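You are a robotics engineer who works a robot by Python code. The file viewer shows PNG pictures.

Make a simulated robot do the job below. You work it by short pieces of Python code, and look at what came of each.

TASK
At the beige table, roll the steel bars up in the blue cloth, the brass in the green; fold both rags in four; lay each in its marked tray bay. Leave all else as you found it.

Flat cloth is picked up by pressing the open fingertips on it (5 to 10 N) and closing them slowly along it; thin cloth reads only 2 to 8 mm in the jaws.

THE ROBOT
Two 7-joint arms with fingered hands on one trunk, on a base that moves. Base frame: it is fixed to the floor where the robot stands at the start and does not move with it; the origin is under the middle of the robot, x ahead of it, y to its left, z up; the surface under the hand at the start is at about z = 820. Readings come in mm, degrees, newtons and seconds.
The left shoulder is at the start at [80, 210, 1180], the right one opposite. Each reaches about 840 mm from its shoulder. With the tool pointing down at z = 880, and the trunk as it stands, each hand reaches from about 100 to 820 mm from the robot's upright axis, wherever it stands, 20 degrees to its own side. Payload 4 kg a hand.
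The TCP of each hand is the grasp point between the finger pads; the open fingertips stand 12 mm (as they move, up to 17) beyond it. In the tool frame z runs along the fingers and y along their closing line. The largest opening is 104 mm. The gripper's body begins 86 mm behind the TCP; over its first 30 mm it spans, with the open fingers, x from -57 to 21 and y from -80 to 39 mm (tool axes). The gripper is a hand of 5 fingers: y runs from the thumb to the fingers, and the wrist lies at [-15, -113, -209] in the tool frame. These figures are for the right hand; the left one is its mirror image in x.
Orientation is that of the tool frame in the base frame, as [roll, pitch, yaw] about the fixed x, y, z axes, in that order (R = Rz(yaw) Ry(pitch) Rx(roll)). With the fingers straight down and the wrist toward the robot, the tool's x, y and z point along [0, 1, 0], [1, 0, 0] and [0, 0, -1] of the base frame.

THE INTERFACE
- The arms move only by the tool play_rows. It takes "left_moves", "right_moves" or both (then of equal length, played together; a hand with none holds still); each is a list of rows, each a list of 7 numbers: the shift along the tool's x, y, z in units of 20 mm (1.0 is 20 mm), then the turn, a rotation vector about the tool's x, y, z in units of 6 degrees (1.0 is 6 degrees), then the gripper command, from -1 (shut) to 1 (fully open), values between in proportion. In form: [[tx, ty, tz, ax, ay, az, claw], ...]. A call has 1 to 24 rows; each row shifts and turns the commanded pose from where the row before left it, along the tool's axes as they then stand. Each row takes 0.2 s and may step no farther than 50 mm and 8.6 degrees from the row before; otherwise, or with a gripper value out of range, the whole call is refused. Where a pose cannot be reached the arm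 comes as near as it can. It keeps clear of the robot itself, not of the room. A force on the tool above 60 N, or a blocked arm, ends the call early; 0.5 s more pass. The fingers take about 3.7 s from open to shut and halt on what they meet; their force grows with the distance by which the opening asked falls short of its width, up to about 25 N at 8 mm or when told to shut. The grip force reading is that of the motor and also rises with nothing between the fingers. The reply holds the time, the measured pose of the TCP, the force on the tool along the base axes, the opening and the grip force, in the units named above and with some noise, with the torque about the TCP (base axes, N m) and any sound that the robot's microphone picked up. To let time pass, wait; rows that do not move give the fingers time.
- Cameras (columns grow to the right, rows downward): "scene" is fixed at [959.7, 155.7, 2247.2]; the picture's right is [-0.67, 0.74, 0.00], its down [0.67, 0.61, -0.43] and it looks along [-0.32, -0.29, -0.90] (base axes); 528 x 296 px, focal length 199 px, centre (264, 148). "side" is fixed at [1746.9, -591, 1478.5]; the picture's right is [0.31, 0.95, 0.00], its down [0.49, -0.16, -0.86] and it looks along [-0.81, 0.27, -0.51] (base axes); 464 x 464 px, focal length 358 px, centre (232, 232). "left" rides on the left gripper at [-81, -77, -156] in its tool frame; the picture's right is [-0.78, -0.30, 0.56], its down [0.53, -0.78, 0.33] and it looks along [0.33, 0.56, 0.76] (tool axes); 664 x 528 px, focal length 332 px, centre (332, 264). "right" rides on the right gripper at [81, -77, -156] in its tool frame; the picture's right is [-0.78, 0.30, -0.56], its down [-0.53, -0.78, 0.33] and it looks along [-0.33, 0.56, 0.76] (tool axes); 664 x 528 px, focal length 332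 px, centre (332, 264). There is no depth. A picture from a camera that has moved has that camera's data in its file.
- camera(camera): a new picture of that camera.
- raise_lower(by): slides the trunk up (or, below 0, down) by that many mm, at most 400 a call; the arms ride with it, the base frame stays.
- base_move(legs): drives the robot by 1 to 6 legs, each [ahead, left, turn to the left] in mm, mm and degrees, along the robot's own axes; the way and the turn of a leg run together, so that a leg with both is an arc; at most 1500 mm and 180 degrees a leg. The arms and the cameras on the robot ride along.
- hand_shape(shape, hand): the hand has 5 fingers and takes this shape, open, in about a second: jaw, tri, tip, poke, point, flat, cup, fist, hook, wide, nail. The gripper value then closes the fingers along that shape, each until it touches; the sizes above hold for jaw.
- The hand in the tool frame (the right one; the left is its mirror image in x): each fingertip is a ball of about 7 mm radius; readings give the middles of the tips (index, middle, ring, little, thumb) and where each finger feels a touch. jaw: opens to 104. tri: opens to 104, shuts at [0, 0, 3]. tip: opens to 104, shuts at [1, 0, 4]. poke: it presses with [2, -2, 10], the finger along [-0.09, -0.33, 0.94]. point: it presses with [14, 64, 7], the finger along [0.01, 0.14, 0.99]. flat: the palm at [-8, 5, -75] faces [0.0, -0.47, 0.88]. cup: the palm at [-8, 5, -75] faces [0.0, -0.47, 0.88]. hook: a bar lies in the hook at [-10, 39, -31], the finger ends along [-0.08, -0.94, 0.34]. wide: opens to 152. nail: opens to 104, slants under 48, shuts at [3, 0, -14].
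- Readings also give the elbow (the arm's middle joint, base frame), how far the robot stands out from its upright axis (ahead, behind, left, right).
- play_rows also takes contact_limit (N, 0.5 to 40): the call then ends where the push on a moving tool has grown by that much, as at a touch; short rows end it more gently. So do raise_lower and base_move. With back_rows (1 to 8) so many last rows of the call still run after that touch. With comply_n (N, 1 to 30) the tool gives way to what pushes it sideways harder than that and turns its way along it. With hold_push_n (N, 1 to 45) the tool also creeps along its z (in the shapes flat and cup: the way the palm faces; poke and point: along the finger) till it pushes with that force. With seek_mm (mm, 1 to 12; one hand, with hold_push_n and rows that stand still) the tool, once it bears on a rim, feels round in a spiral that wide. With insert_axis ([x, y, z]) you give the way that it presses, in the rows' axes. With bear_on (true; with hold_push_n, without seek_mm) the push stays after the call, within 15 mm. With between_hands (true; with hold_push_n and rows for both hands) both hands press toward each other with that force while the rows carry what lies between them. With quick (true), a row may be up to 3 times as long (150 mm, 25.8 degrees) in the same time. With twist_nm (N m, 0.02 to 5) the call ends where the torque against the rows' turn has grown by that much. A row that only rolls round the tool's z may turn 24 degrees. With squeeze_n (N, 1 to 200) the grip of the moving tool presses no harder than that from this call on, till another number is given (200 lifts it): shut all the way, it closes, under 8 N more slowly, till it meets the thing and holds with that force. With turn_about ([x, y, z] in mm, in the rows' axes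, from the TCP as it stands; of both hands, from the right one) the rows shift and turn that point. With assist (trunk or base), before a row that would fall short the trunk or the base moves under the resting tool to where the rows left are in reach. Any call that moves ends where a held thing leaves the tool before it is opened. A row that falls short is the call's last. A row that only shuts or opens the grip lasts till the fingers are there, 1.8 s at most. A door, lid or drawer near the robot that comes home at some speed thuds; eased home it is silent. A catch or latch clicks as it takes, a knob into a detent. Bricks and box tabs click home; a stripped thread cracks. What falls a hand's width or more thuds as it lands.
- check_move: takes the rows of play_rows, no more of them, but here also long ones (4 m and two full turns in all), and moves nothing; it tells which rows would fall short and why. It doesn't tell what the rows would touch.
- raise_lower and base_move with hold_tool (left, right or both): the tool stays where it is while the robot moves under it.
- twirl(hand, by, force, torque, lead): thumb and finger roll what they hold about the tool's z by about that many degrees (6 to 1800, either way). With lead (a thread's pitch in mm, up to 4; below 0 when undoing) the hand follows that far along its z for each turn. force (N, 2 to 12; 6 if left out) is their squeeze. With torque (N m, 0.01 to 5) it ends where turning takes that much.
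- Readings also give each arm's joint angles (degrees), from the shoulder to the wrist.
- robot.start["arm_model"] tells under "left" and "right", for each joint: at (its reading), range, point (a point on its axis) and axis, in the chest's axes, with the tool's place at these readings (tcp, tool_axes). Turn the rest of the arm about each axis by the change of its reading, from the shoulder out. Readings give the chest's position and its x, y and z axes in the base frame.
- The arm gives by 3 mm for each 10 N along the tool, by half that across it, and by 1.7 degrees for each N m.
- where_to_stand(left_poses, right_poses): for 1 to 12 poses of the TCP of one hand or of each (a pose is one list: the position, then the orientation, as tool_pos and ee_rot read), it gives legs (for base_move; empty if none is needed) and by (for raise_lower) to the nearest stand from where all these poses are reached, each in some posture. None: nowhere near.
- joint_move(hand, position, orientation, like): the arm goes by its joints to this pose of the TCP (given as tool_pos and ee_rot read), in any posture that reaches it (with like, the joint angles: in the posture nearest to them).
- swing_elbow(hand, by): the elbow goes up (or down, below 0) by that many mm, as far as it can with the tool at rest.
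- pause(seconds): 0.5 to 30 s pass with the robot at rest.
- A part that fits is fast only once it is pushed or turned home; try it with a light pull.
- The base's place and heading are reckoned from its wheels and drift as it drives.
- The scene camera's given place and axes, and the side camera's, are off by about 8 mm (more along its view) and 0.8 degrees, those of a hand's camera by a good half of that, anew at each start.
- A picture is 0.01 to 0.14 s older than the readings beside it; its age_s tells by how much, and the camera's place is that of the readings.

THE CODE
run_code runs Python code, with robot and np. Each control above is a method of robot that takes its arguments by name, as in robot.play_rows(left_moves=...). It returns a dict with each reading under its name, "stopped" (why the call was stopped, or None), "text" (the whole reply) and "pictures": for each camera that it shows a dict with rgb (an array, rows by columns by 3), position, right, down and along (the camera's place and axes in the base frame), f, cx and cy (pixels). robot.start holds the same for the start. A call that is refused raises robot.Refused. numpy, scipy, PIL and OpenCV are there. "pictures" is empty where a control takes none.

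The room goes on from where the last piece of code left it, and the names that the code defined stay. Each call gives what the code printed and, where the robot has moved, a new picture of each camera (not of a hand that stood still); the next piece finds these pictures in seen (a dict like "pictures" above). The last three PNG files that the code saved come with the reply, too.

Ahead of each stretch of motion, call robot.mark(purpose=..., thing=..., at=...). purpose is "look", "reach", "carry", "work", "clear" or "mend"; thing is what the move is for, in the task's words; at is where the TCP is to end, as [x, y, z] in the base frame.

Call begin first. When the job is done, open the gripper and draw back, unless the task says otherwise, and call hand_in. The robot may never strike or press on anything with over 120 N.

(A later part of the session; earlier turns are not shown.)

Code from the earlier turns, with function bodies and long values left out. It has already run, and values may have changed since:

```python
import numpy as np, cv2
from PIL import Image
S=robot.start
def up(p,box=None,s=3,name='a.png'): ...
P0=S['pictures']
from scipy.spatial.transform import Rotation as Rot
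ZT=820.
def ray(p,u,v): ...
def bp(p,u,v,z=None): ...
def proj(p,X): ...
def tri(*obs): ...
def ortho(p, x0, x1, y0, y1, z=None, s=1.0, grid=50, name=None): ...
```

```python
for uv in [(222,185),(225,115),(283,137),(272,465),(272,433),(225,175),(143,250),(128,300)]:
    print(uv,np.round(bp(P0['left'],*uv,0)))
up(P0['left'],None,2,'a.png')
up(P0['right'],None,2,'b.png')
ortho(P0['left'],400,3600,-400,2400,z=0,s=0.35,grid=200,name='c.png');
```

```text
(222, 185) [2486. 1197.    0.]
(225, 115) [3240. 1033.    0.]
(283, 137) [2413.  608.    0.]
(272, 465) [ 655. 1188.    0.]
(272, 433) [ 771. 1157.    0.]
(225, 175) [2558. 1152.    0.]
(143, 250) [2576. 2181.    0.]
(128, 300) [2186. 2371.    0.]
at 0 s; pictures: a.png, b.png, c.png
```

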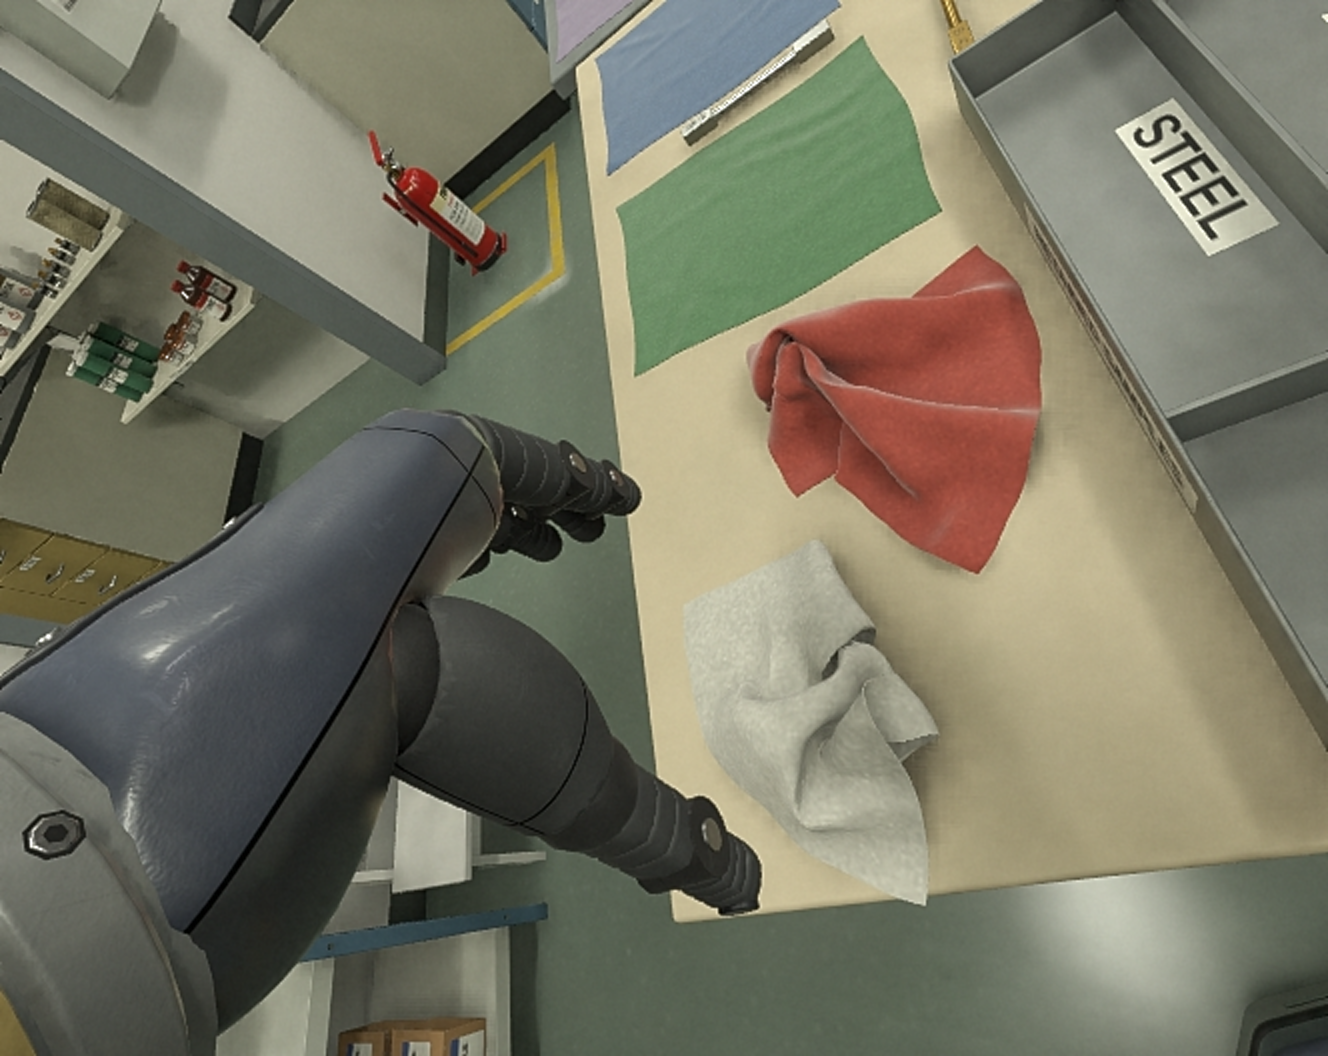

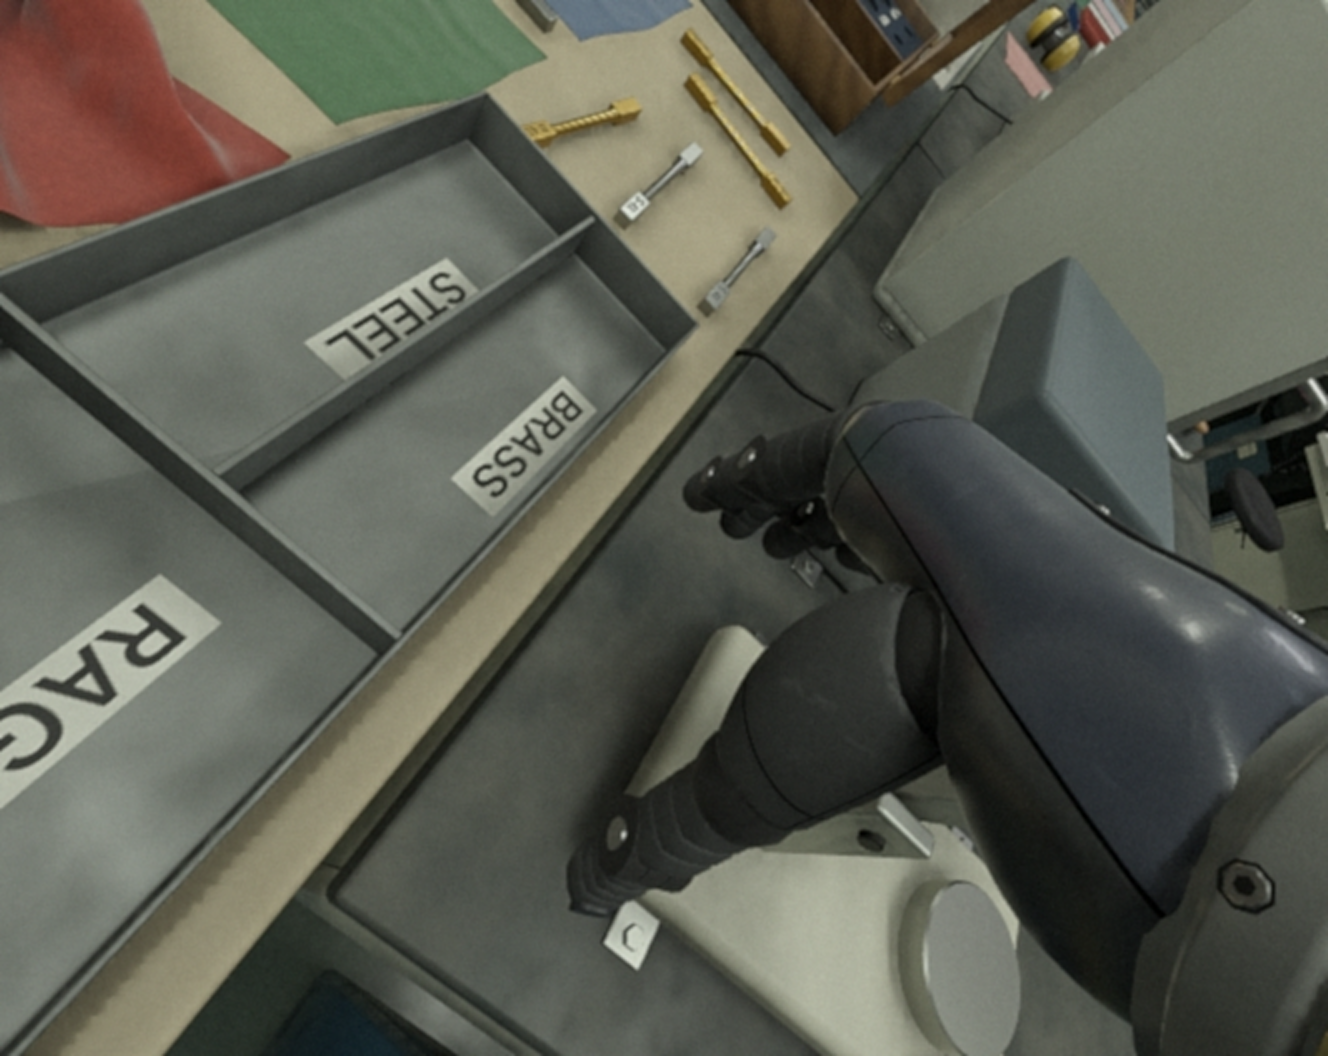

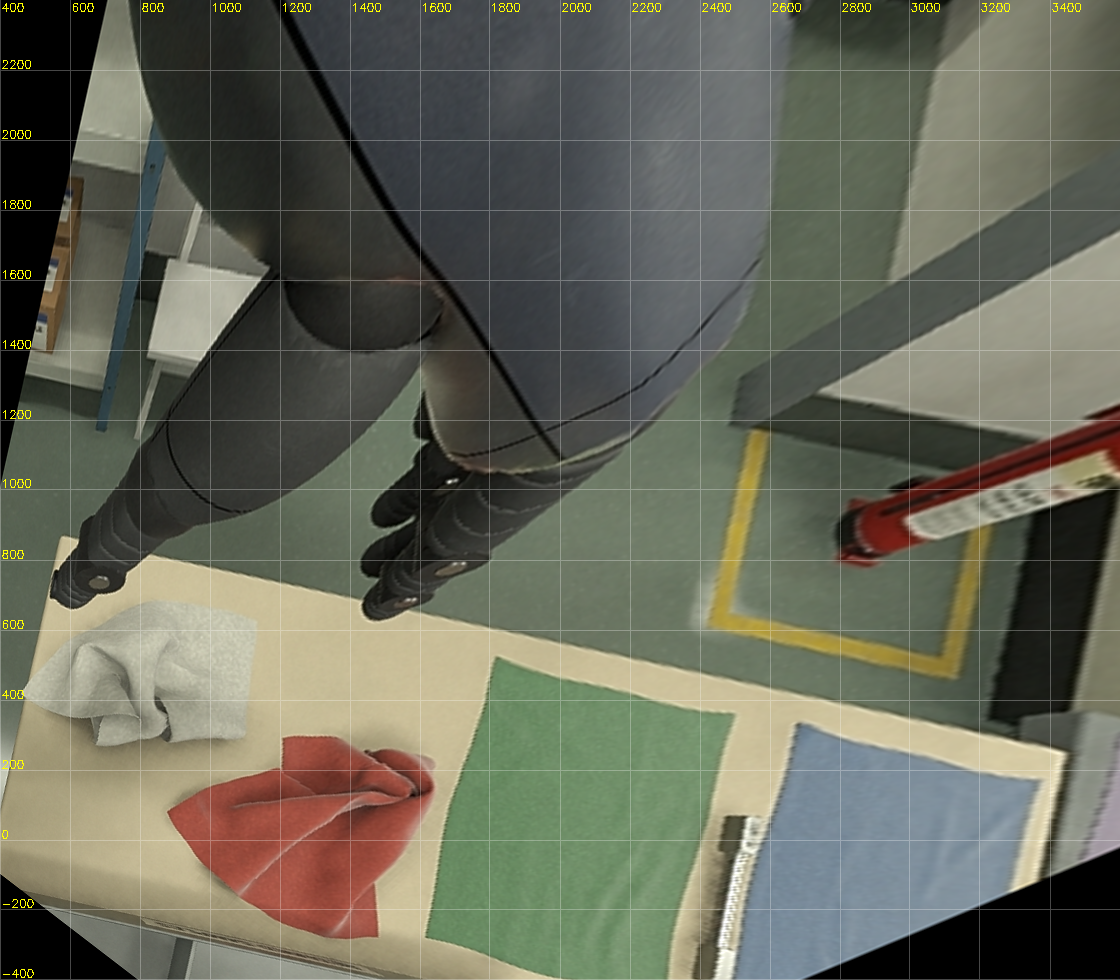

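```python
from scipy.optimize import least_squares
def avg(cam,n=6):
    ps=[robot.camera(camera=cam)['pictures'][cam] for i in range(n)]
    p=dict(ps[-1]);p['rgb']=np.clip(np.mean([q['rgb'].astype(float) for q in ps],0),0,255).astype(np.uint8);return p
A0={c:avg(c) for c in ['scene','side','left','right']}
def zoomgrid(p,pts,r=12,s=8,name='a.png',cols=6):
    tiles=[]
    for k,(u,v) in pts.items():
        M=np.array([[s,0,(r-u+0.5)*s-0.5],[0,s,(r-v+0.5)*s-0.5]],float)
        t=cv2.warpAffine(np.ascontiguousarray(p['rgb']),M,(2*r*s,2*r*s),flags=cv2.INTER_CUBIC)
        c=r*s
        for a,b in [((c-14,c),(c-4,c)),((c+4,c),(c+14,c)),((c,c-14),(c,c-4)),((c,c+4),(c,c+14))]: cv2.line(t,a,b,(255,0,255),1)
        cv2.putText(t,str(k),(2,12),cv2.FONT_HERSHEY_SIMPLEX,0.45,(255,255,0),1)
        tiles.append(t)
    while len(tiles)%cols: tiles.append(np.zeros_like(tiles[0]))
    im=np.vstack([np.hstack(tiles[i:i+cols]) for i in range(0,len(tiles),cols)])
    if name: Image.fromarray(im).save(name)
    return im
h=lambda d:{k:(v[0]/2,v[1]/2) for k,v in d.items()}
obs={'left':h(dict(gNR=(637,376),gNL=(617,208),gFL=(863,37),gFR=(941,211),bNR=(609,175),bNL=(597,59),bFR=(840,6),tNR=(675,921),rA=(978,573),rB=(977,246),wA=(684,605),sNL=(1172,99),sNR=(1209,255),yNL=(951,61))),
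 'right':h(dict(gFR=(337,124),gFL=(547,58),bFR=(581,40),bFL=(693,5),rB=(290,156),yNL=(487,93),yFL=(697,323),tFL=(858,196),sNL=(446,258),sNR=(304,343))),
 'scene':{k:(150+v[0]/6,110+v[1]/6) for k,v in dict(gNR=(781,776),gNL=(610,908),gFL=(485,685),gFR=(650,573),bNR=(567,945),bNL=(375,1094),bFR=(443,722),bFL=(261,849),tNR=(1074,571),tFL=(130,648),tFR=(780,218),rA=(853,487),rB=(678,542),yNL=(577,580),yFL=(486,440)).items()},
 'side':{k:(200+v[0]/5,160+v[1]/5) for k,v in dict(gNR=(849,361),gNL=(996,548),gFL=(578,573),gFR=(489,381),bNR=(1058,610),bNL=(1293,903),bFR=(615,635),bFL=(758,940),tNR=(680,129),tFL=(185,1046),tFR=(60,160),yNL=(462,392),yFL=(158,410)).items()}}
obs['left']['sNL']=(1115/2,131/2)
im=np.vstack([zoomgrid(A0[c],obs[c],r=8,s=10,name=None,cols=8) for c in obs]);Image.fromarray(im).save('a.png')
```

```text
at 0 s; pictures: a.png
```

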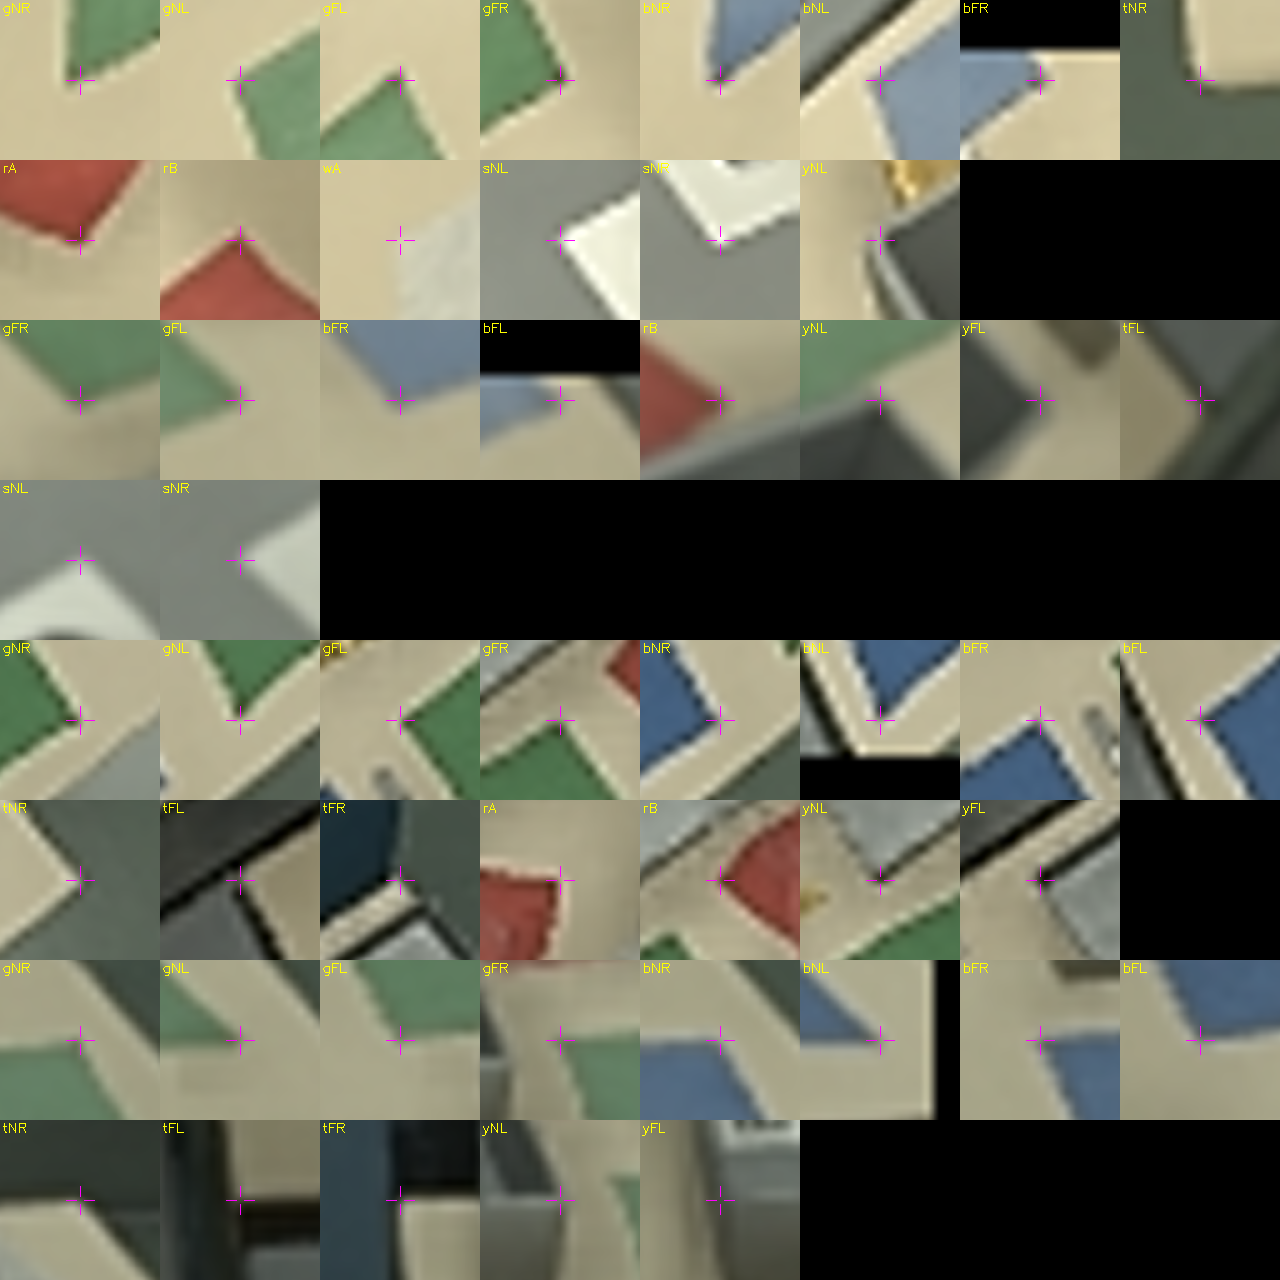

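```python
def corr(p,c):
    # c: 3 shifts (camera axes, mm) + 3 turns (camera axes, deg)
    B=np.array([p['right'],p['down'],p['along']],float).T
    u,_,vt=np.linalg.svd(B);B=u@vt
    q=dict(p);q['position']=np.array(p['position'],float)+B@np.array(c[:3])
    B2=B@Rot.from_rotvec(np.radians(c[3:6])).as_matrix()
    q['right'],q['down'],q['along']=B2.T
    return q
names=sorted({k for c in obs for k in obs[c] if sum(k in obs[d] for d in obs)>1})
cams=list(obs)
X0={k:np.mean([bp(A0[c],*obs[c][k],860 if k[0]=='y' else 820) for c in cams if k in obs[c]],0) for k in names}
def unpack(x):
    C={c:x[6*i:6*i+6] for i,c in enumerate(cams)};zt,zy=x[24:26]
    Xs={k:np.r_[x[26+2*i:28+2*i],{'y':zy,'t':zt,'s':zt+3}.get(k[0],zt+1)] for i,k in enumerate(names)}
    return C,Xs
def res(x):
    C,Xs=unpack(x);r=[]
    for c in cams:
        q=corr(A0[c],C[c]);hand=c in('left','right')
        for k in obs[c]:
            if k in Xs: r+=list((proj(q,Xs[k])-obs[c][k])/0.6)
        r+=list(C[c][:3]/(2.7 if hand else 6));r+=list(C[c][3:]/(0.3 if hand else 0.5))
    r.append((x[24]-820)/8)
    return np.array(r)
x0=np.r_[np.zeros(24),820,860,np.concatenate([X0[k][:2] for k in names])]
sol=least_squares(res,x0);C0,Xs=unpack(sol.x)
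print('rms',np.sqrt(np.mean(sol.fun**2)),sol.x[24:26])
for c in cams: print(c,np.round(C0[c],2))
for k in names: print(k,np.round(Xs[k],1))
tFR,tFL,tNR=Xs['tFR'],Xs['tFL'],Xs['tNR']
print(np.degrees(np.arctan2(*(tFL-tFR)[1::-1])),np.linalg.norm(tFL-tFR),np.degrees(np.arctan2(*(tFR-tNR)[1::-1])),np.linalg.norm(tFR-tNR))
AM=S['arm_model']
def fk(side,q,full=False):
    m=AM[side];R=np.eye(3);t=np.zeros(3);pts=[];axs=[]
    for i in range(7):
        a=np.array(m['axis'][i]);a=a/np.linalg.norm(a);p=np.array(m['point'][i])
        pts.append(R@p+t);axs.append(R@a)
        Ri=Rot.from_rotvec(a*np.radians(q[i]-m['at'][i])).as_matrix()
        t=R@(p-Ri@p)+t;R=R@Ri
    P=R@np.array(m['tcp'])+t;Rt=R@np.array(m['tool_axes']).T
    return (P,Rt,np.array(pts),np.array(axs)) if full else (P,Rt)
for s in ['left','right']:
    print(s,fk(s,AM[s]['at']))
```

```text
rms 0.45781361017117606 [819.29615401 860.0745295 ]
left [ 1.22 -0.27 -1.7   0.01  0.32  0.12]
right [-0.57 -0.2  -2.64  0.33  0.07  0.07]
scene [-4.23  4.21  6.08 -0.29 -0.24  0.38]
side [ 6.12  7.68 -4.07 -0.07  0.14  0.42]
bFL [1305.8 -150.1  820.3]
bFR [1094.1  -98.6  820.3]
bNL [1367.9   99.1  820.3]
bNR [1156.   152.   820.3]
gFL [1036.6  -90.6  820.3]
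gFR [824.1 -38.3 820.3]
gNL [1098.2  160.1  820.3]
gNR [885.7 212.1 820.3]
rA [591.   75.4 820.3]
rB [779.5 -37.5 820.3]
sNL [ 787.4 -132.1  822.3]
sNR [ 679.1 -108.4  822.3]
tFL [1274.7 -417.5  819.3]
tFR [ 374.7 -219.7  819.3]
tNR [496.1 324.9 819.3]
yFL [ 847.2 -285.4  860.1]
yNL [889.3 -93.5 860.1]
-12.395443619682764 921.4143438830164 -102.56367120195195 557.966913793666
left (array([ 533.3,  161.8, -134.2]), array([[-1.0e-04,  1.0e+00,  5.0e-03],
       [ 1.0e+00,  1.0e-04, -1.4e-03],
       [-1.4e-03,  5.0e-03, -1.0e+00]]))
right (array([ 540.8, -270.4, -182.2]), array([[ 1.0e-04,  1.0e+00,  3.9e-03],
       [ 1.0e+00, -1.0e-04,  0.0e+00],
       [ 0.0e+00,  3.9e-03, -1.0e+00]]))
at 0 s; pictures: none, as the robot has not moved
```

```python
ZT=819.5
TH=np.radians(-102.45); O=np.array([496.,325.,0.])
def RZ(t): return np.array([[np.cos(t),-np.sin(t),0],[np.sin(t),np.cos(t),0],[0,0,1]])
RT=RZ(TH)
def camT(p,R_=None,O_=None):
    R_=RT if R_ is None else R_;O_=O if O_ is None else O_
    q=dict(p);q['position']=R_.T@(np.array(p['position'],float)-O_)
    for k in('right','down','along'): q[k]=R_.T@np.array(p[k],float)
    return q
FIX={c:camT(corr(A0[c],C0[c])) for c in A0}   # cameras in table frame (a ahead, l left, z)
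def top(p,a0,a1,l0,l1,z=None,s=2.0,grid=50,name=None,alpha=0.22):
    # as the robot sees it: up = +a, left = +l
    z=ZT if z is None else z
    ls=np.arange(l1,l0,-1/s)-0.5/s;as_=np.arange(a1,a0,-1/s)-0.5/s
    L,A=np.meshgrid(ls,as_);Pn=np.stack([A,L,np.full_like(A,z)],-1)
    uv=proj(p,Pn).astype(np.float32)
    zz=(Pn-np.array(p['position']))@np.array(p['along']);uv[zz<=0]=-10
    im=cv2.remap(np.ascontiguousarray(p['rgb']),uv[...,0]-0.5,uv[...,1]-0.5,cv2.INTER_CUBIC)
    if grid:
        ov=im.copy();gl=range(int(np.ceil(l0/grid)*grid),int(l1),grid);ga=range(int(np.ceil(a0/grid)*grid),int(a1),grid)
        for l in gl: c=int((l1-l)*s);cv2.line(ov,(c,0),(c,im.shape[0]),(255,255,255),1)
        for a in ga: r=int((a1-a)*s);cv2.line(ov,(0,r),(im.shape[1],r),(255,255,255),1)
        im=cv2.addWeighted(im,1-alpha,ov,alpha,0)
        for l in gl:
            for col,th in(((0,0,0),3),((255,255,0),1)): cv2.putText(im,str(l),(int((l1-l)*s)+1,11),cv2.FONT_HERSHEY_SIMPLEX,0.38,col,th)
        for a in ga:
            for col,th in(((0,0,0),3),((255,255,0),1)): cv2.putText(im,str(a),(1,int((a1-a)*s)-2),cv2.FONT_HERSHEY_SIMPLEX,0.38,col,th)
    if name: Image.fromarray(im).save(name)
    return im
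for k in names: print(k,np.round(RT.T@(Xs[k]-O),1))
top(FIX['scene'],-40,620,-40,1000,s=1.3,name='a.png')
top(FIX['side'],100,580,460,940,z=826,s=2.4,name='b.png')
top(FIX['right'],100,580,460,940,z=826,s=2.4,name='c.png');
```

```text
bFL [289.3 893.2 820.3]
bFR [284.7 675.3 820.3]
bNL [ 32.6 900.1 820.3]
bNR [ 26.6 681.8 820.3]
gFL [289.3 617.5 820.3]
gFR [284.1 398.7 820.3]
gNL [ 31.2 623.6 820.3]
gNR [ 26.2 404.9 820.3]
rA [223.3 146.5 820.3]
rB [292.9 354.9 820.3]
sNL [383.5 383.1 822.3]
sNR [383.7 272.3 822.3]
tFL [557.2 920.4 819.3]
tFR [558.1  -1.  819.3]
tNR [1.000e-01 1.000e-01 8.193e+02]
yFL [520.4 474.5 860.1]
yNL [323.9 474.3 860.1]
at 0 s; pictures: a.png, b.png, c.png
```

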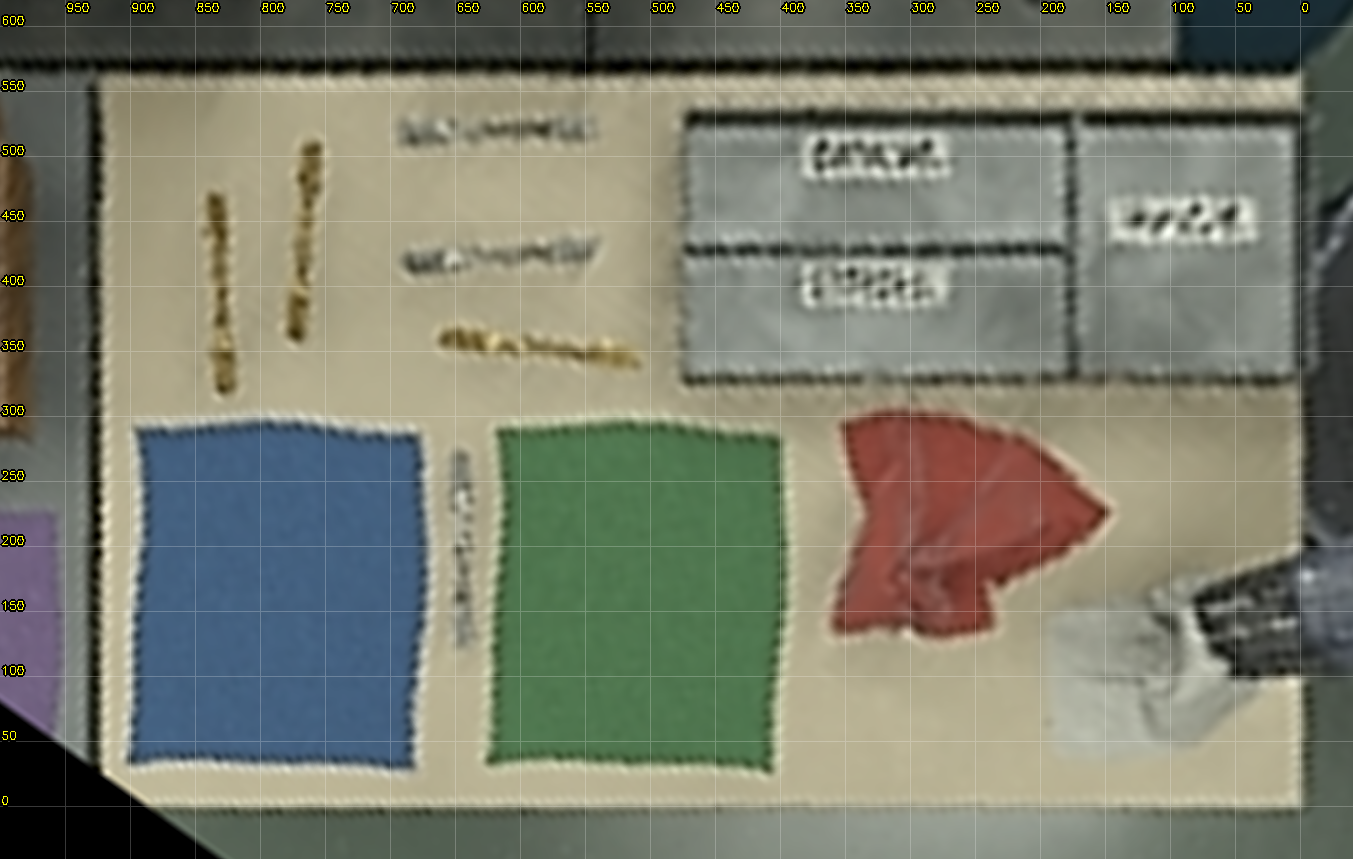

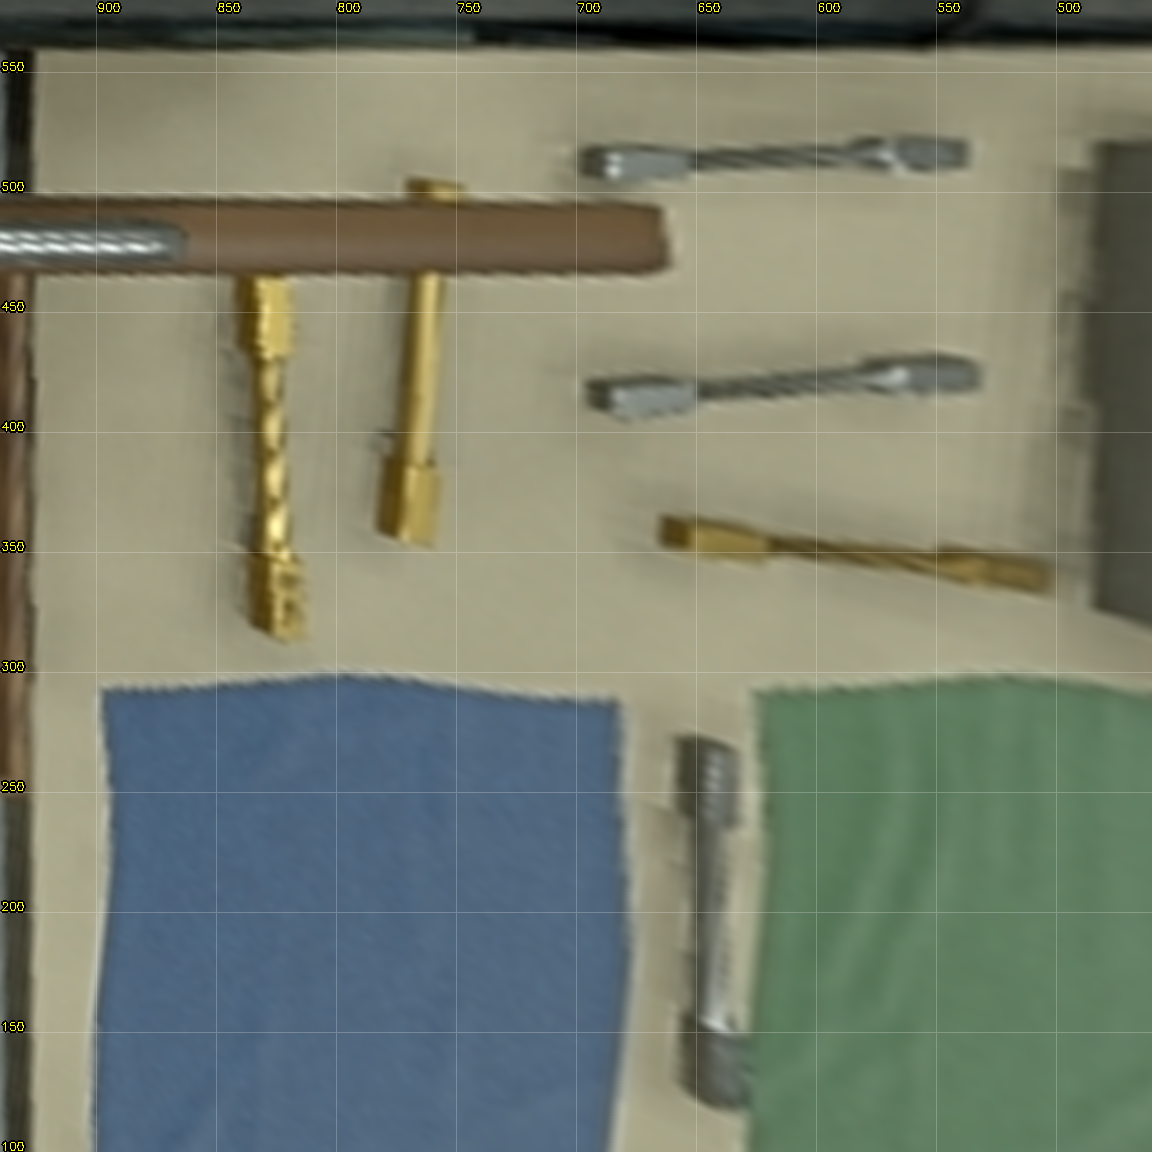

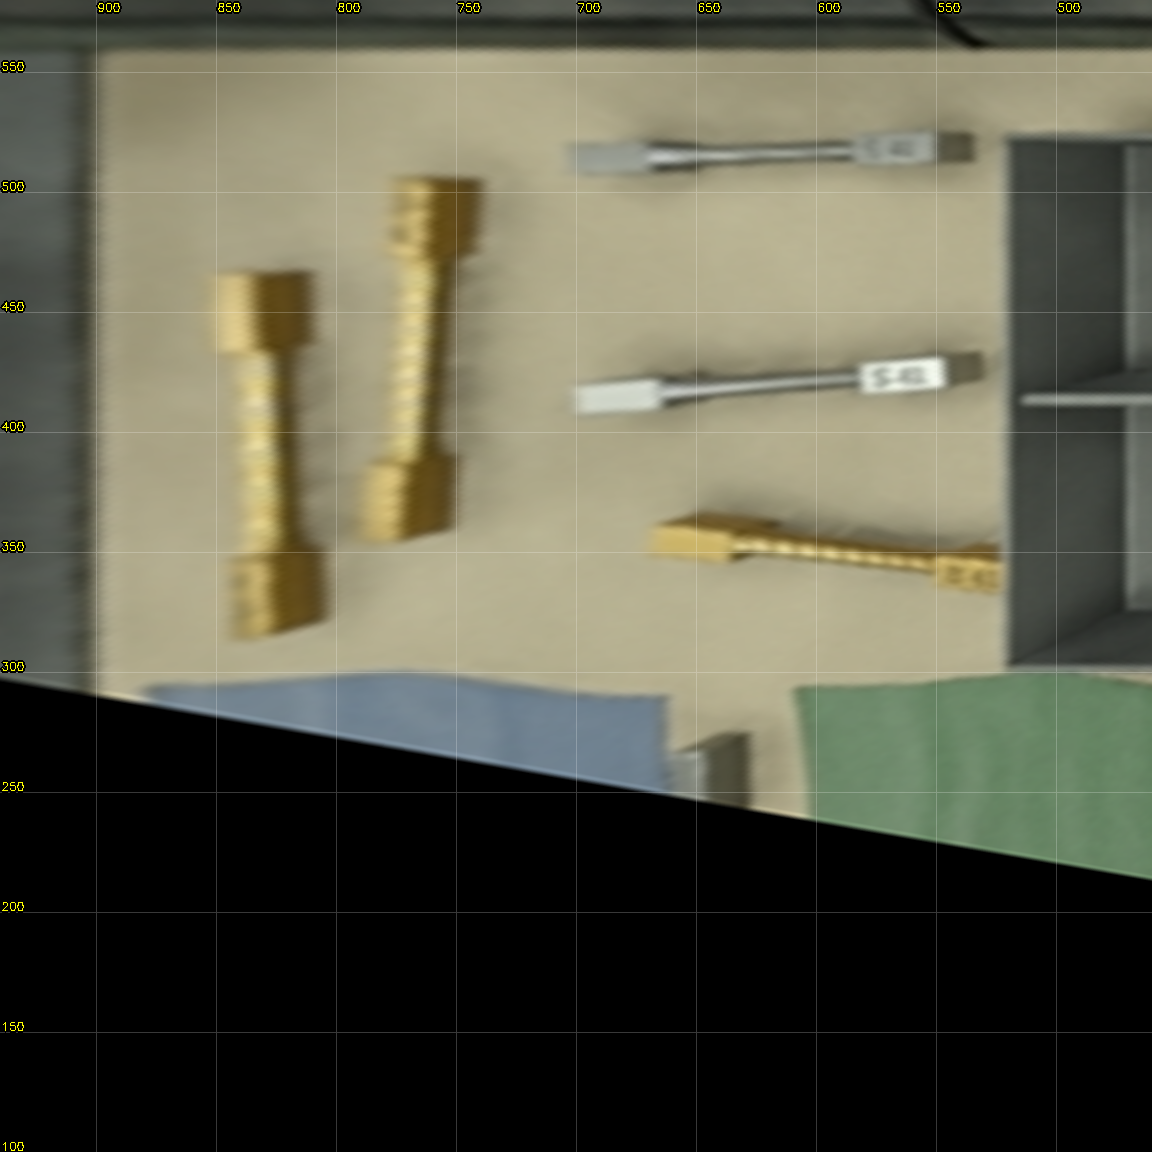

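```python
def Rd(yaw=0,fwd=0,side=0):
    """fingers down; yaw: heading of tool y (deg, from +a); fwd: fingers lean toward tool +y; side: fingers lean toward tool +x"""
    R0=np.array([[0,1,0],[1,0,0],[0,0,-1.]])
    return RZ(np.radians(yaw))@R0@Rot.from_rotvec([-np.radians(fwd),0,0]).as_matrix()@Rot.from_rotvec([0,np.radians(side),0]).as_matrix()
def ik(sd,P,R,q0,w=0.02,qref=None,elb=None):
    rg=np.array(AM[sd]['range']);qref=np.array(q0 if qref is None else qref,float)
    def f(q):
        p,r,pts,_=fk(sd,q,True)
        e=[p-P,np.degrees(Rot.from_matrix(r@R.T).as_rotvec())*3,w*(q-qref)]
        return np.concatenate(e)
    s=least_squares(f,np.clip(q0,rg[:,0]+2.1,rg[:,1]-2.1),bounds=(rg[:,0]+2,rg[:,1]-2),max_nfev=60)
    return s.x,np.linalg.norm(s.fun[:6])
QR=np.array(AM['right']['at']);print(fk('left',[-42,52.9,40.4,99,-33.4,-98.5,-15.1],True)[:3], fk('left',[42,52.9,-40.4,99,33.4,-98.5,15.1],True)[:3])
```

```text
(array([ 541.10358931,  119.22240818, -182.35565162]), array([[ 1.58056847e-03,  1.00000098e+00,  4.53174431e-03],
       [ 9.99999674e-01, -1.58916457e-03,  3.44119909e-04],
       [ 3.51781420e-04,  4.53132759e-03, -1.00000315e+00]]), array([[ 7.65000000e+01,  2.11300000e+02,  7.01000000e+01],
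       [ 7.67020157e+01,  2.11200338e+02,  1.00005305e-01],
       [ 1.30232068e+02,  1.63057735e+02, -5.39833867e+01],
       [ 2.39535136e+02,  4.74061169e+01, -1.92361320e+02],
       [ 2.89778907e+02,  8.19879763e+01, -1.15615254e+02],
       [ 4.26632154e+02,  1.34345015e+02,  2.63287103e+01],
       [ 4.69000489e+02,  1.34275728e+02, -2.93954265e+01]])) (array([ 541.21963365,  273.02532936, -182.46418397]), array([[-0.00184019,  1.00000038,  0.00457063],
       [ 0.99999687,  0.00184324, -0.0021913 ],
       [-0.0021992 ,  0.00456673, -1.00000063]]), array([[ 7.65000000e+01,  2.11300000e+02,  7.01000000e+01],
       [ 7.67261279e+01,  2.11232882e+02,  1.00040276e-01],
       [ 1.30282516e+02,  2.59237973e+02, -5.40794257e+01],
       [ 2.39547661e+02,  3.74653079e+02, -1.92684590e+02],
       [ 2.89810029e+02,  3.40211428e+02, -1.15887669e+02],
       [ 4.26694472e+02,  2.88277716e+02,  2.61816759e+01],
       [ 4.69059329e+02,  2.88222048e+02, -2.95451196e+01]]))
at 0 s; pictures: none, as the robot has not moved
```

```python
def reach(sd,a,l,z,R,A,L,H,q0=None):
    P=np.array([a+A-3,l-L,z-H]);q,e=ik(sd,P,R,QR if q0 is None else q0)
    pts=fk(sd,q,True)[2]
    return q,e,pts[3]+[3-A,L,H]
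tests=[('S1','left',197,646,-89),('S1','right',197,646,91),('S2','left',419,615,-4),('S2','right',419,615,-4),('S3','left',515,617,-2),('S3','right',515,617,-2),
('blue','left',210,786,0),('blue','right',210,786,0),('B1','right',348,585,6),('B2','left',430,765,-94),('B2','right',430,765,86),('B3','left',392,828,-87),('B3','right',392,828,93),('green','right',210,508,0),('green','left',210,508,0),
('nb','left',40,860,-35),('nb','right',40,715,35),('ng','left',40,585,-35),('ng','right',40,440,35)]
for A,L,H in[(200,660,1200),(240,660,1160)]:
    print(A,L,H)
    for n,sd,a,l,y in tests:
        q,e,el=reach(sd,a,l,832,Rd(y),A,L,H)
        print(' ',n,sd,np.round(e,1),np.round(q).astype(int),np.round(el).astype(int))
```

```text
200 660 1200
  S1 left 0.0 [ 26  31 -62  93  55 -81 -46] [  2 950 937]
  S1 right 0.0 [ 31  29 -61  94  57 -85 -53] [-11 365 934]
  S2 left 0.0 [ -6  52 -52  56  12 -67  47] [ 111  863 1008]
  S2 right 0.0 [  7  47 -52  66   9 -71  47] [ 86 409 986]
  S3 left 0.1 [-21  71 -47  10  24 -46  37] [ 147  787 1090]
  S3 right 0.0 [ -5  62 -47  31  20 -54  37] [ 140  457 1050]
  blue left 0.0 [ 29  -5 -45 117 -12 -78  13] [-163  863  903]
  blue right 0.0 [-16  39 -62  84  -2 -94  75] [ 59 484 961]
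  B1 right 0.0 [ 23  34 -57  88  10 -74  32] [ 19 375 945]
  B2 left 0.1 [  2  70 -22   9  59 -83 -99] [ 155  891 1081]
  B2 right 9.2 [-19  73 -20   4  57 -62 -79] [ 147  537 1094]
  B3 left 0.0 [ 19  56 -33  40  64 -88 -86] [ 102  959 1018]
  B3 right 11.0 [-26  73 -20   4  57 -62 -79] [ 135  568 1094]
  green right 0.0 [ 32  -7 -40 119  -8 -76   6] [-170  467  904]
  green left 0.0 [-22  42 -61  78   0 -93  78] [ 68 814 973]
  nb left 6.8 [ 105   79 -145  136   25  -31   23] [-208 1156 1158]
  nb right 0.0 [ -6 -17 -53 122 -25 -75  16] [-217  425  917]
  ng left 0.0 [ -3 -11 -60 118 -25 -79  23] [-184  892  907]
  ng right 5.7 [ 105   85 -145  134   29  -24   21] [-209  164 1190]
240 660 1160
  S1 left 0.0 [ 19  39 -54  88  60 -85 -45] [  6 946 921]
  S1 right 0.0 [ 23  38 -53  89  62 -88 -51] [ -4 366 918]
  S2 left 0.0 [ -9  61 -49  47  18 -66  42] [  95  848 1003]
  S2 right 0.0 [  4  55 -49  58  15 -71  43] [ 78 421 980]
  S3 left 15.8 [-21  76 -47   4  27 -42  32] [ 114  781 1077]
  S3 right 0.1 [-12  75 -45  10  27 -48  28] [ 122  496 1069]
  blue left 0.0 [ 39  16 -62 114  -1 -88  26] [-113  931  869]
  blue right 0.0 [-16  46 -58  82   4 -95  70] [ 45 491 944]
  B1 right 0.0 [ 18  43 -53  82  16 -76  32] [ 23 376 935]
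  B2 left 15.5 [  1  77 -20   4  57 -81 -99] [ 128  884 1074]
  B2 right 26.1 [-18  76 -19   4  56 -61 -78] [ 115  535 1073]
  B3 left 0.1 [ 13  67 -27  24  62 -89 -90] [ 101  940 1027]
  B3 right 26.9 [-25  76 -19   4  56 -62 -78] [ 104  564 1073]
  green right 0.0 [ 42  13 -57 116   0 -87  18] [-130  402  866]
  green left 0.0 [-21  49 -57  76   5 -94  73] [ 51 808 956]
  nb left 44.6 [ 105    8  -88  131   35 -113  -33] [-189  903  863]
  nb right 0.0 [ 12   0 -70 123 -14 -88  19] [-173  434  861]
  ng left 0.0 [ 14  21 -86 120  -3 -93  41] [-63 915 879]
  ng right 0.0 [  46  -18   -7  136   34 -104  -61] [-237  528  880]
at 0 s; pictures: none, as the robot has not moved
```

```python
sc=corr(A0['scene'],C0['scene'])
a=ortho(sc,-450,450,-450,450,z=250,s=0.7,grid=100);b=ortho(sc,-450,450,-450,450,z=400,s=0.7,grid=100)
Image.fromarray(np.hstack([a,b])).save('a.png')
up(A0['side'],(140,0,380,220),4,'b.png')
```

```text
at 0 s; pictures: a.png, b.png
```

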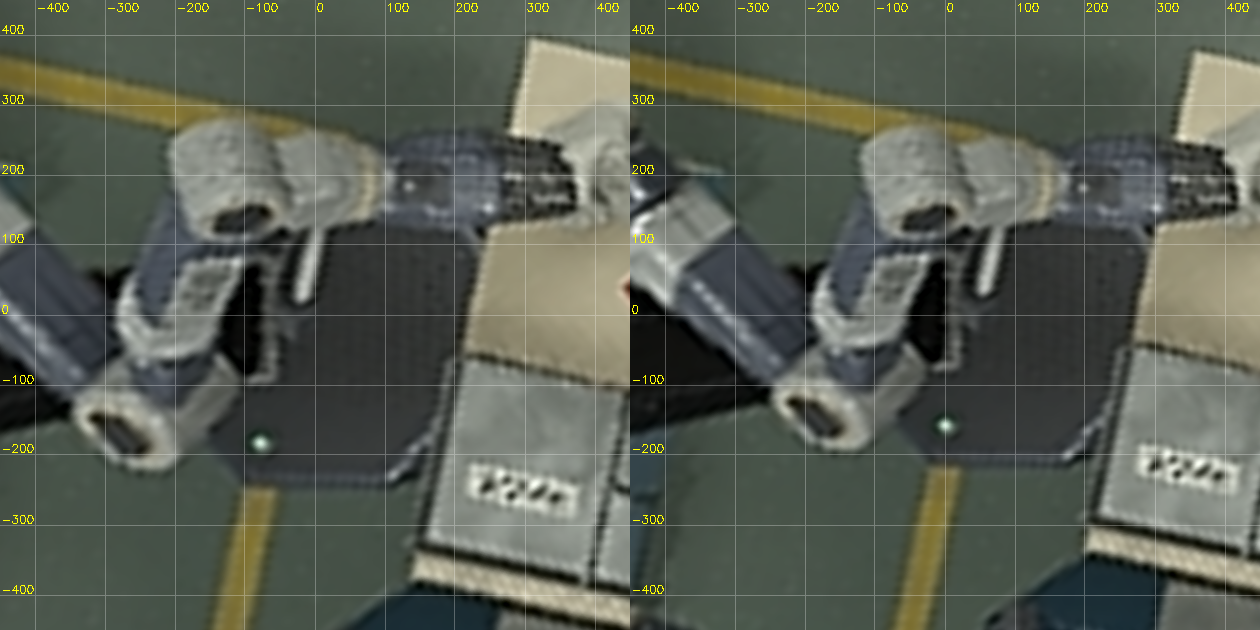

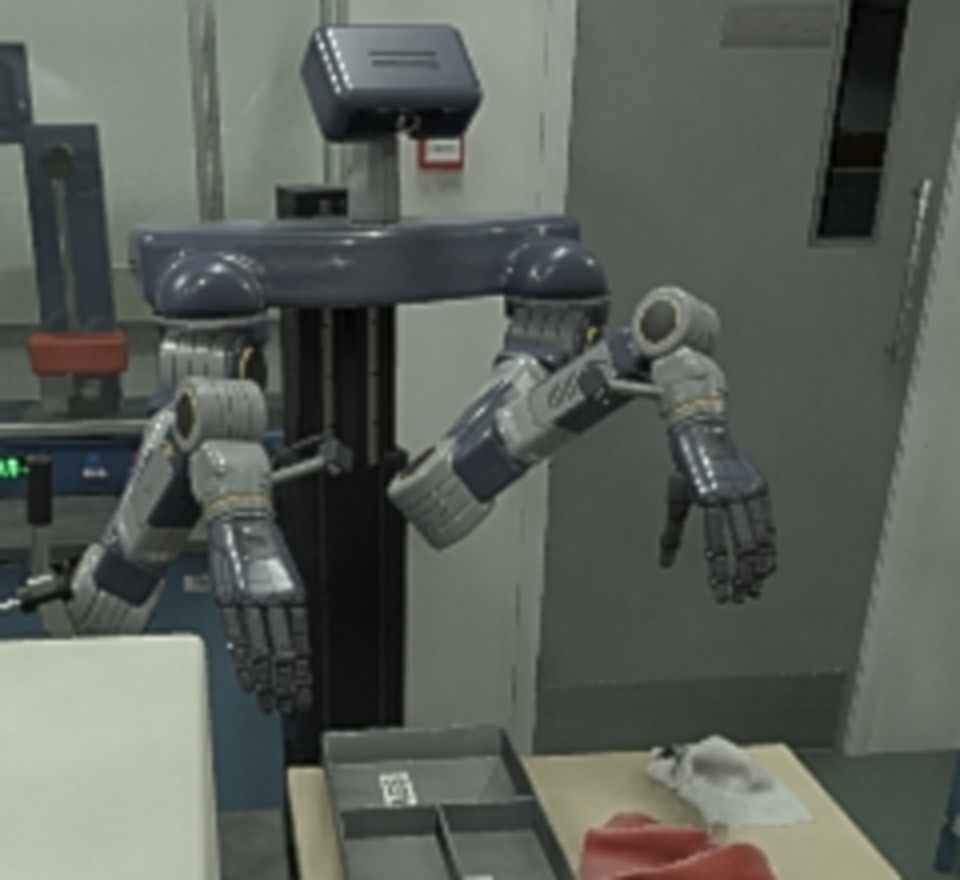

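```python
def T2B(p): return RT@np.array(p,float)+O
def B2T(p): return RT.T@(np.array(p,float)-O)
def basepose(r):
    x,y,h=r['robot x, y, heading'];p=B2T([x,y,0]);return np.array([p[0],p[1],(h-np.degrees(TH)+180)%360-180])
def leg(p0,p1):
    d=RZ(-np.radians(p0[2]))[:2,:2]@(np.array(p1[:2],float)-p0[:2]);t=np.radians(p1[2]-p0[2])
    if abs(t)>1e-6:
        V=np.array([[np.sin(t),-(1-np.cos(t))],[1-np.cos(t),np.sin(t)]])/t;d=np.linalg.solve(V,d)
    return [round(float(d[0]),1),round(float(d[1]),1),round(float(np.degrees(t)),2)]
p0=basepose(S);w1=np.array([-270,-410,90.]);w2=np.array([-400,-50,90.])
legs=[leg(p0,w1),leg(w1,w2)];print(p0,legs)
robot.mark(purpose='reach',thing='steel bars',at=T2B([-128,496,994]).round().tolist())
r=robot.base_move(legs=legs)
print(r['text']);print(basepose(r))
```

```text
[ 426.53353962 -414.69646681  102.65      ] [[81.6, 693.2, -12.65], [360.0, 130.0, 0.0]]
t: 6.0
left_tool_pos: [1100.5, 787.4, 1042.4]
left_ee_rot: [-179.8, 0.0, 77.9]
left_wrist_force: [0.9, -0.2, 2.0]
left_wrist_torque: [0.3, 0.48, 0.11]
left_width: 103.7
left_finger_force: 0.0
left_shape: jaw
left_fingertips: [[-5.9, 58.3, 3.0], [10.8, 58.5, 4.0], [28.8, 59.6, -0.7], [43.3, 56.9, -18.8], [-0.9, -58.9, 2.1]]
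left_joint angles: [-46.0, 70.8, 54.9, 101.1, -49.4, -97.3, -34.1]
left_elbow: [795.0, 686.0, 1071.0]
right_tool_pos: [1017.7, 363.2, 993.7]
right_ee_rot: [-179.7, -0.1, 78.0]
right_wrist_force: [1.8, -1.3, 1.0]
right_wrist_torque: [0.26, 0.36, -0.17]
right_width: 103.7
right_finger_force: 0.1
right_shape: jaw
right_fingertips: [[6.1, 59.2, 3.1], [-10.5, 59.1, 4.1], [-27.7, 58.8, 0.2], [-42.6, 57.2, -18.4], [0.4, -58.9, 2.1]]
right_joint angles: [42.1, 52.8, -40.4, 99.3, 33.5, -98.8, 15.1]
right_elbow: [698.0, 327.0, 987.0]
trunk travel left (down, up): [-555.0, 285.0]
robot x, y, heading: [538.7, 743.5, -12.1]
stands out: [620.0, 270.0, 300.0, 440.0]
chest position: [544.9, 741.3, 1180.1]
chest axes: [[0.978, -0.2085, -0.0053], [0.2085, 0.978, 0.0006], [0.005, -0.0017, 1.0]]
[-417.86435783  -48.52750201   90.35      ]
at 6 s; pictures: scene, right, left, side
```

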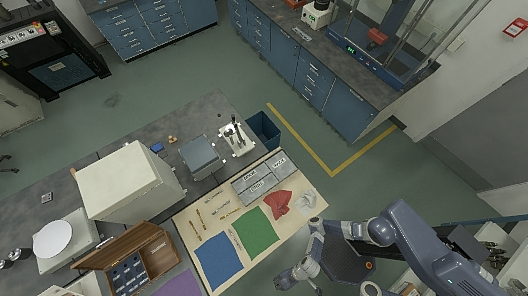

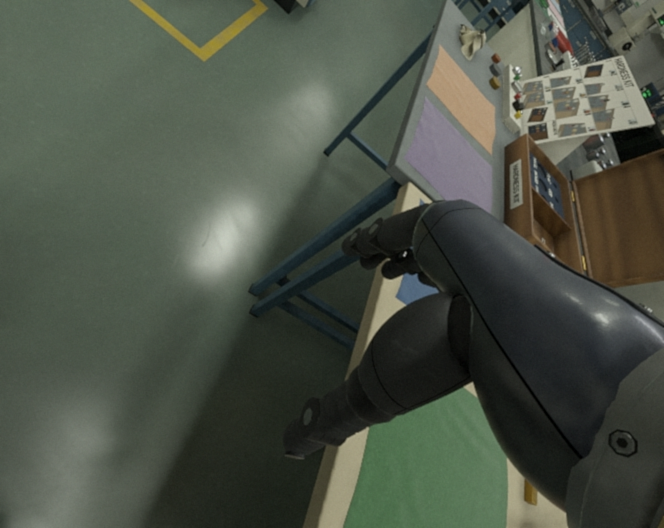

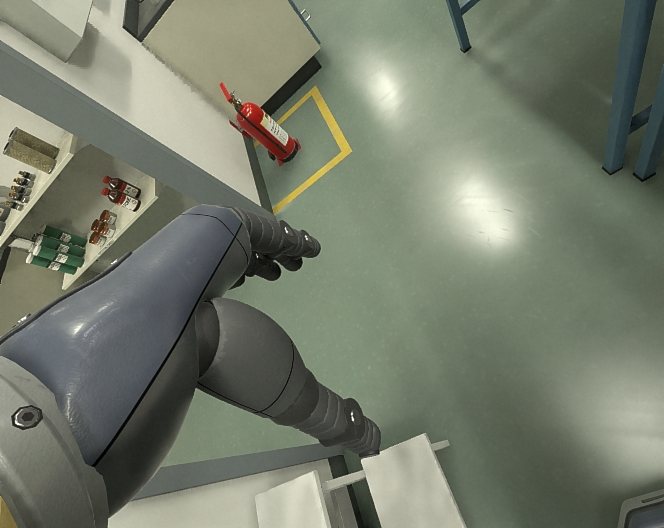

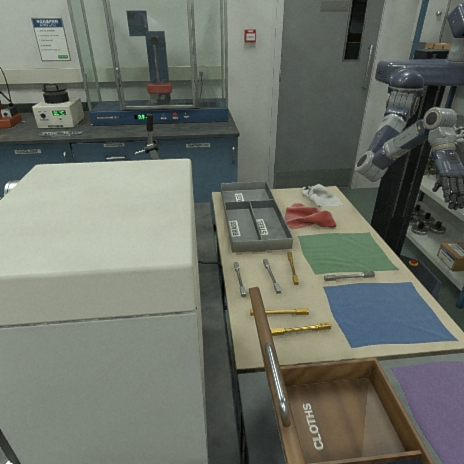

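```python
def cam(name,p=None,n=1):
    p=(avg(name,n) if n>1 else robot.camera(camera=name)['pictures'][name]) if p is None else p
    if name in('scene','side'):
        q=dict(FIX[name]);q['rgb']=p['rgb'];return q
    return camT(corr(p,C0[name]))
L=cam('left',seen['left']);Rr=cam('right',seen['right'])
for uv in[(643,181),(634,175),(654,176),(612,175),(465,53)]: print(uv,np.round(bp(L,*uv,0)))
for uv in[(254,318),(253,296)]: print(uv,np.round(bp(Rr,*uv,0)))
sc=cam('scene',n=8);SC0=sc;SD0=cam('side',n=8)
top(sc,-40,620,-40,1000,s=1.2,name='a.png')
top(Rr,-100,400,300,1000,s=1.2,name='b.png');
```

```text
(643, 181) [ 31. 880.   0.]
(634, 175) [ 29. 911.   0.]
(654, 176) [ 59. 877.   0.]
(612, 175) [ -9. 948.   0.]
(465, 53) [  -9. 1845.    0.]
(254, 318) [ 51. 866.   0.]
(253, 296) [ 10. 939.   0.]
at 6 s; pictures: a.png, b.png
```

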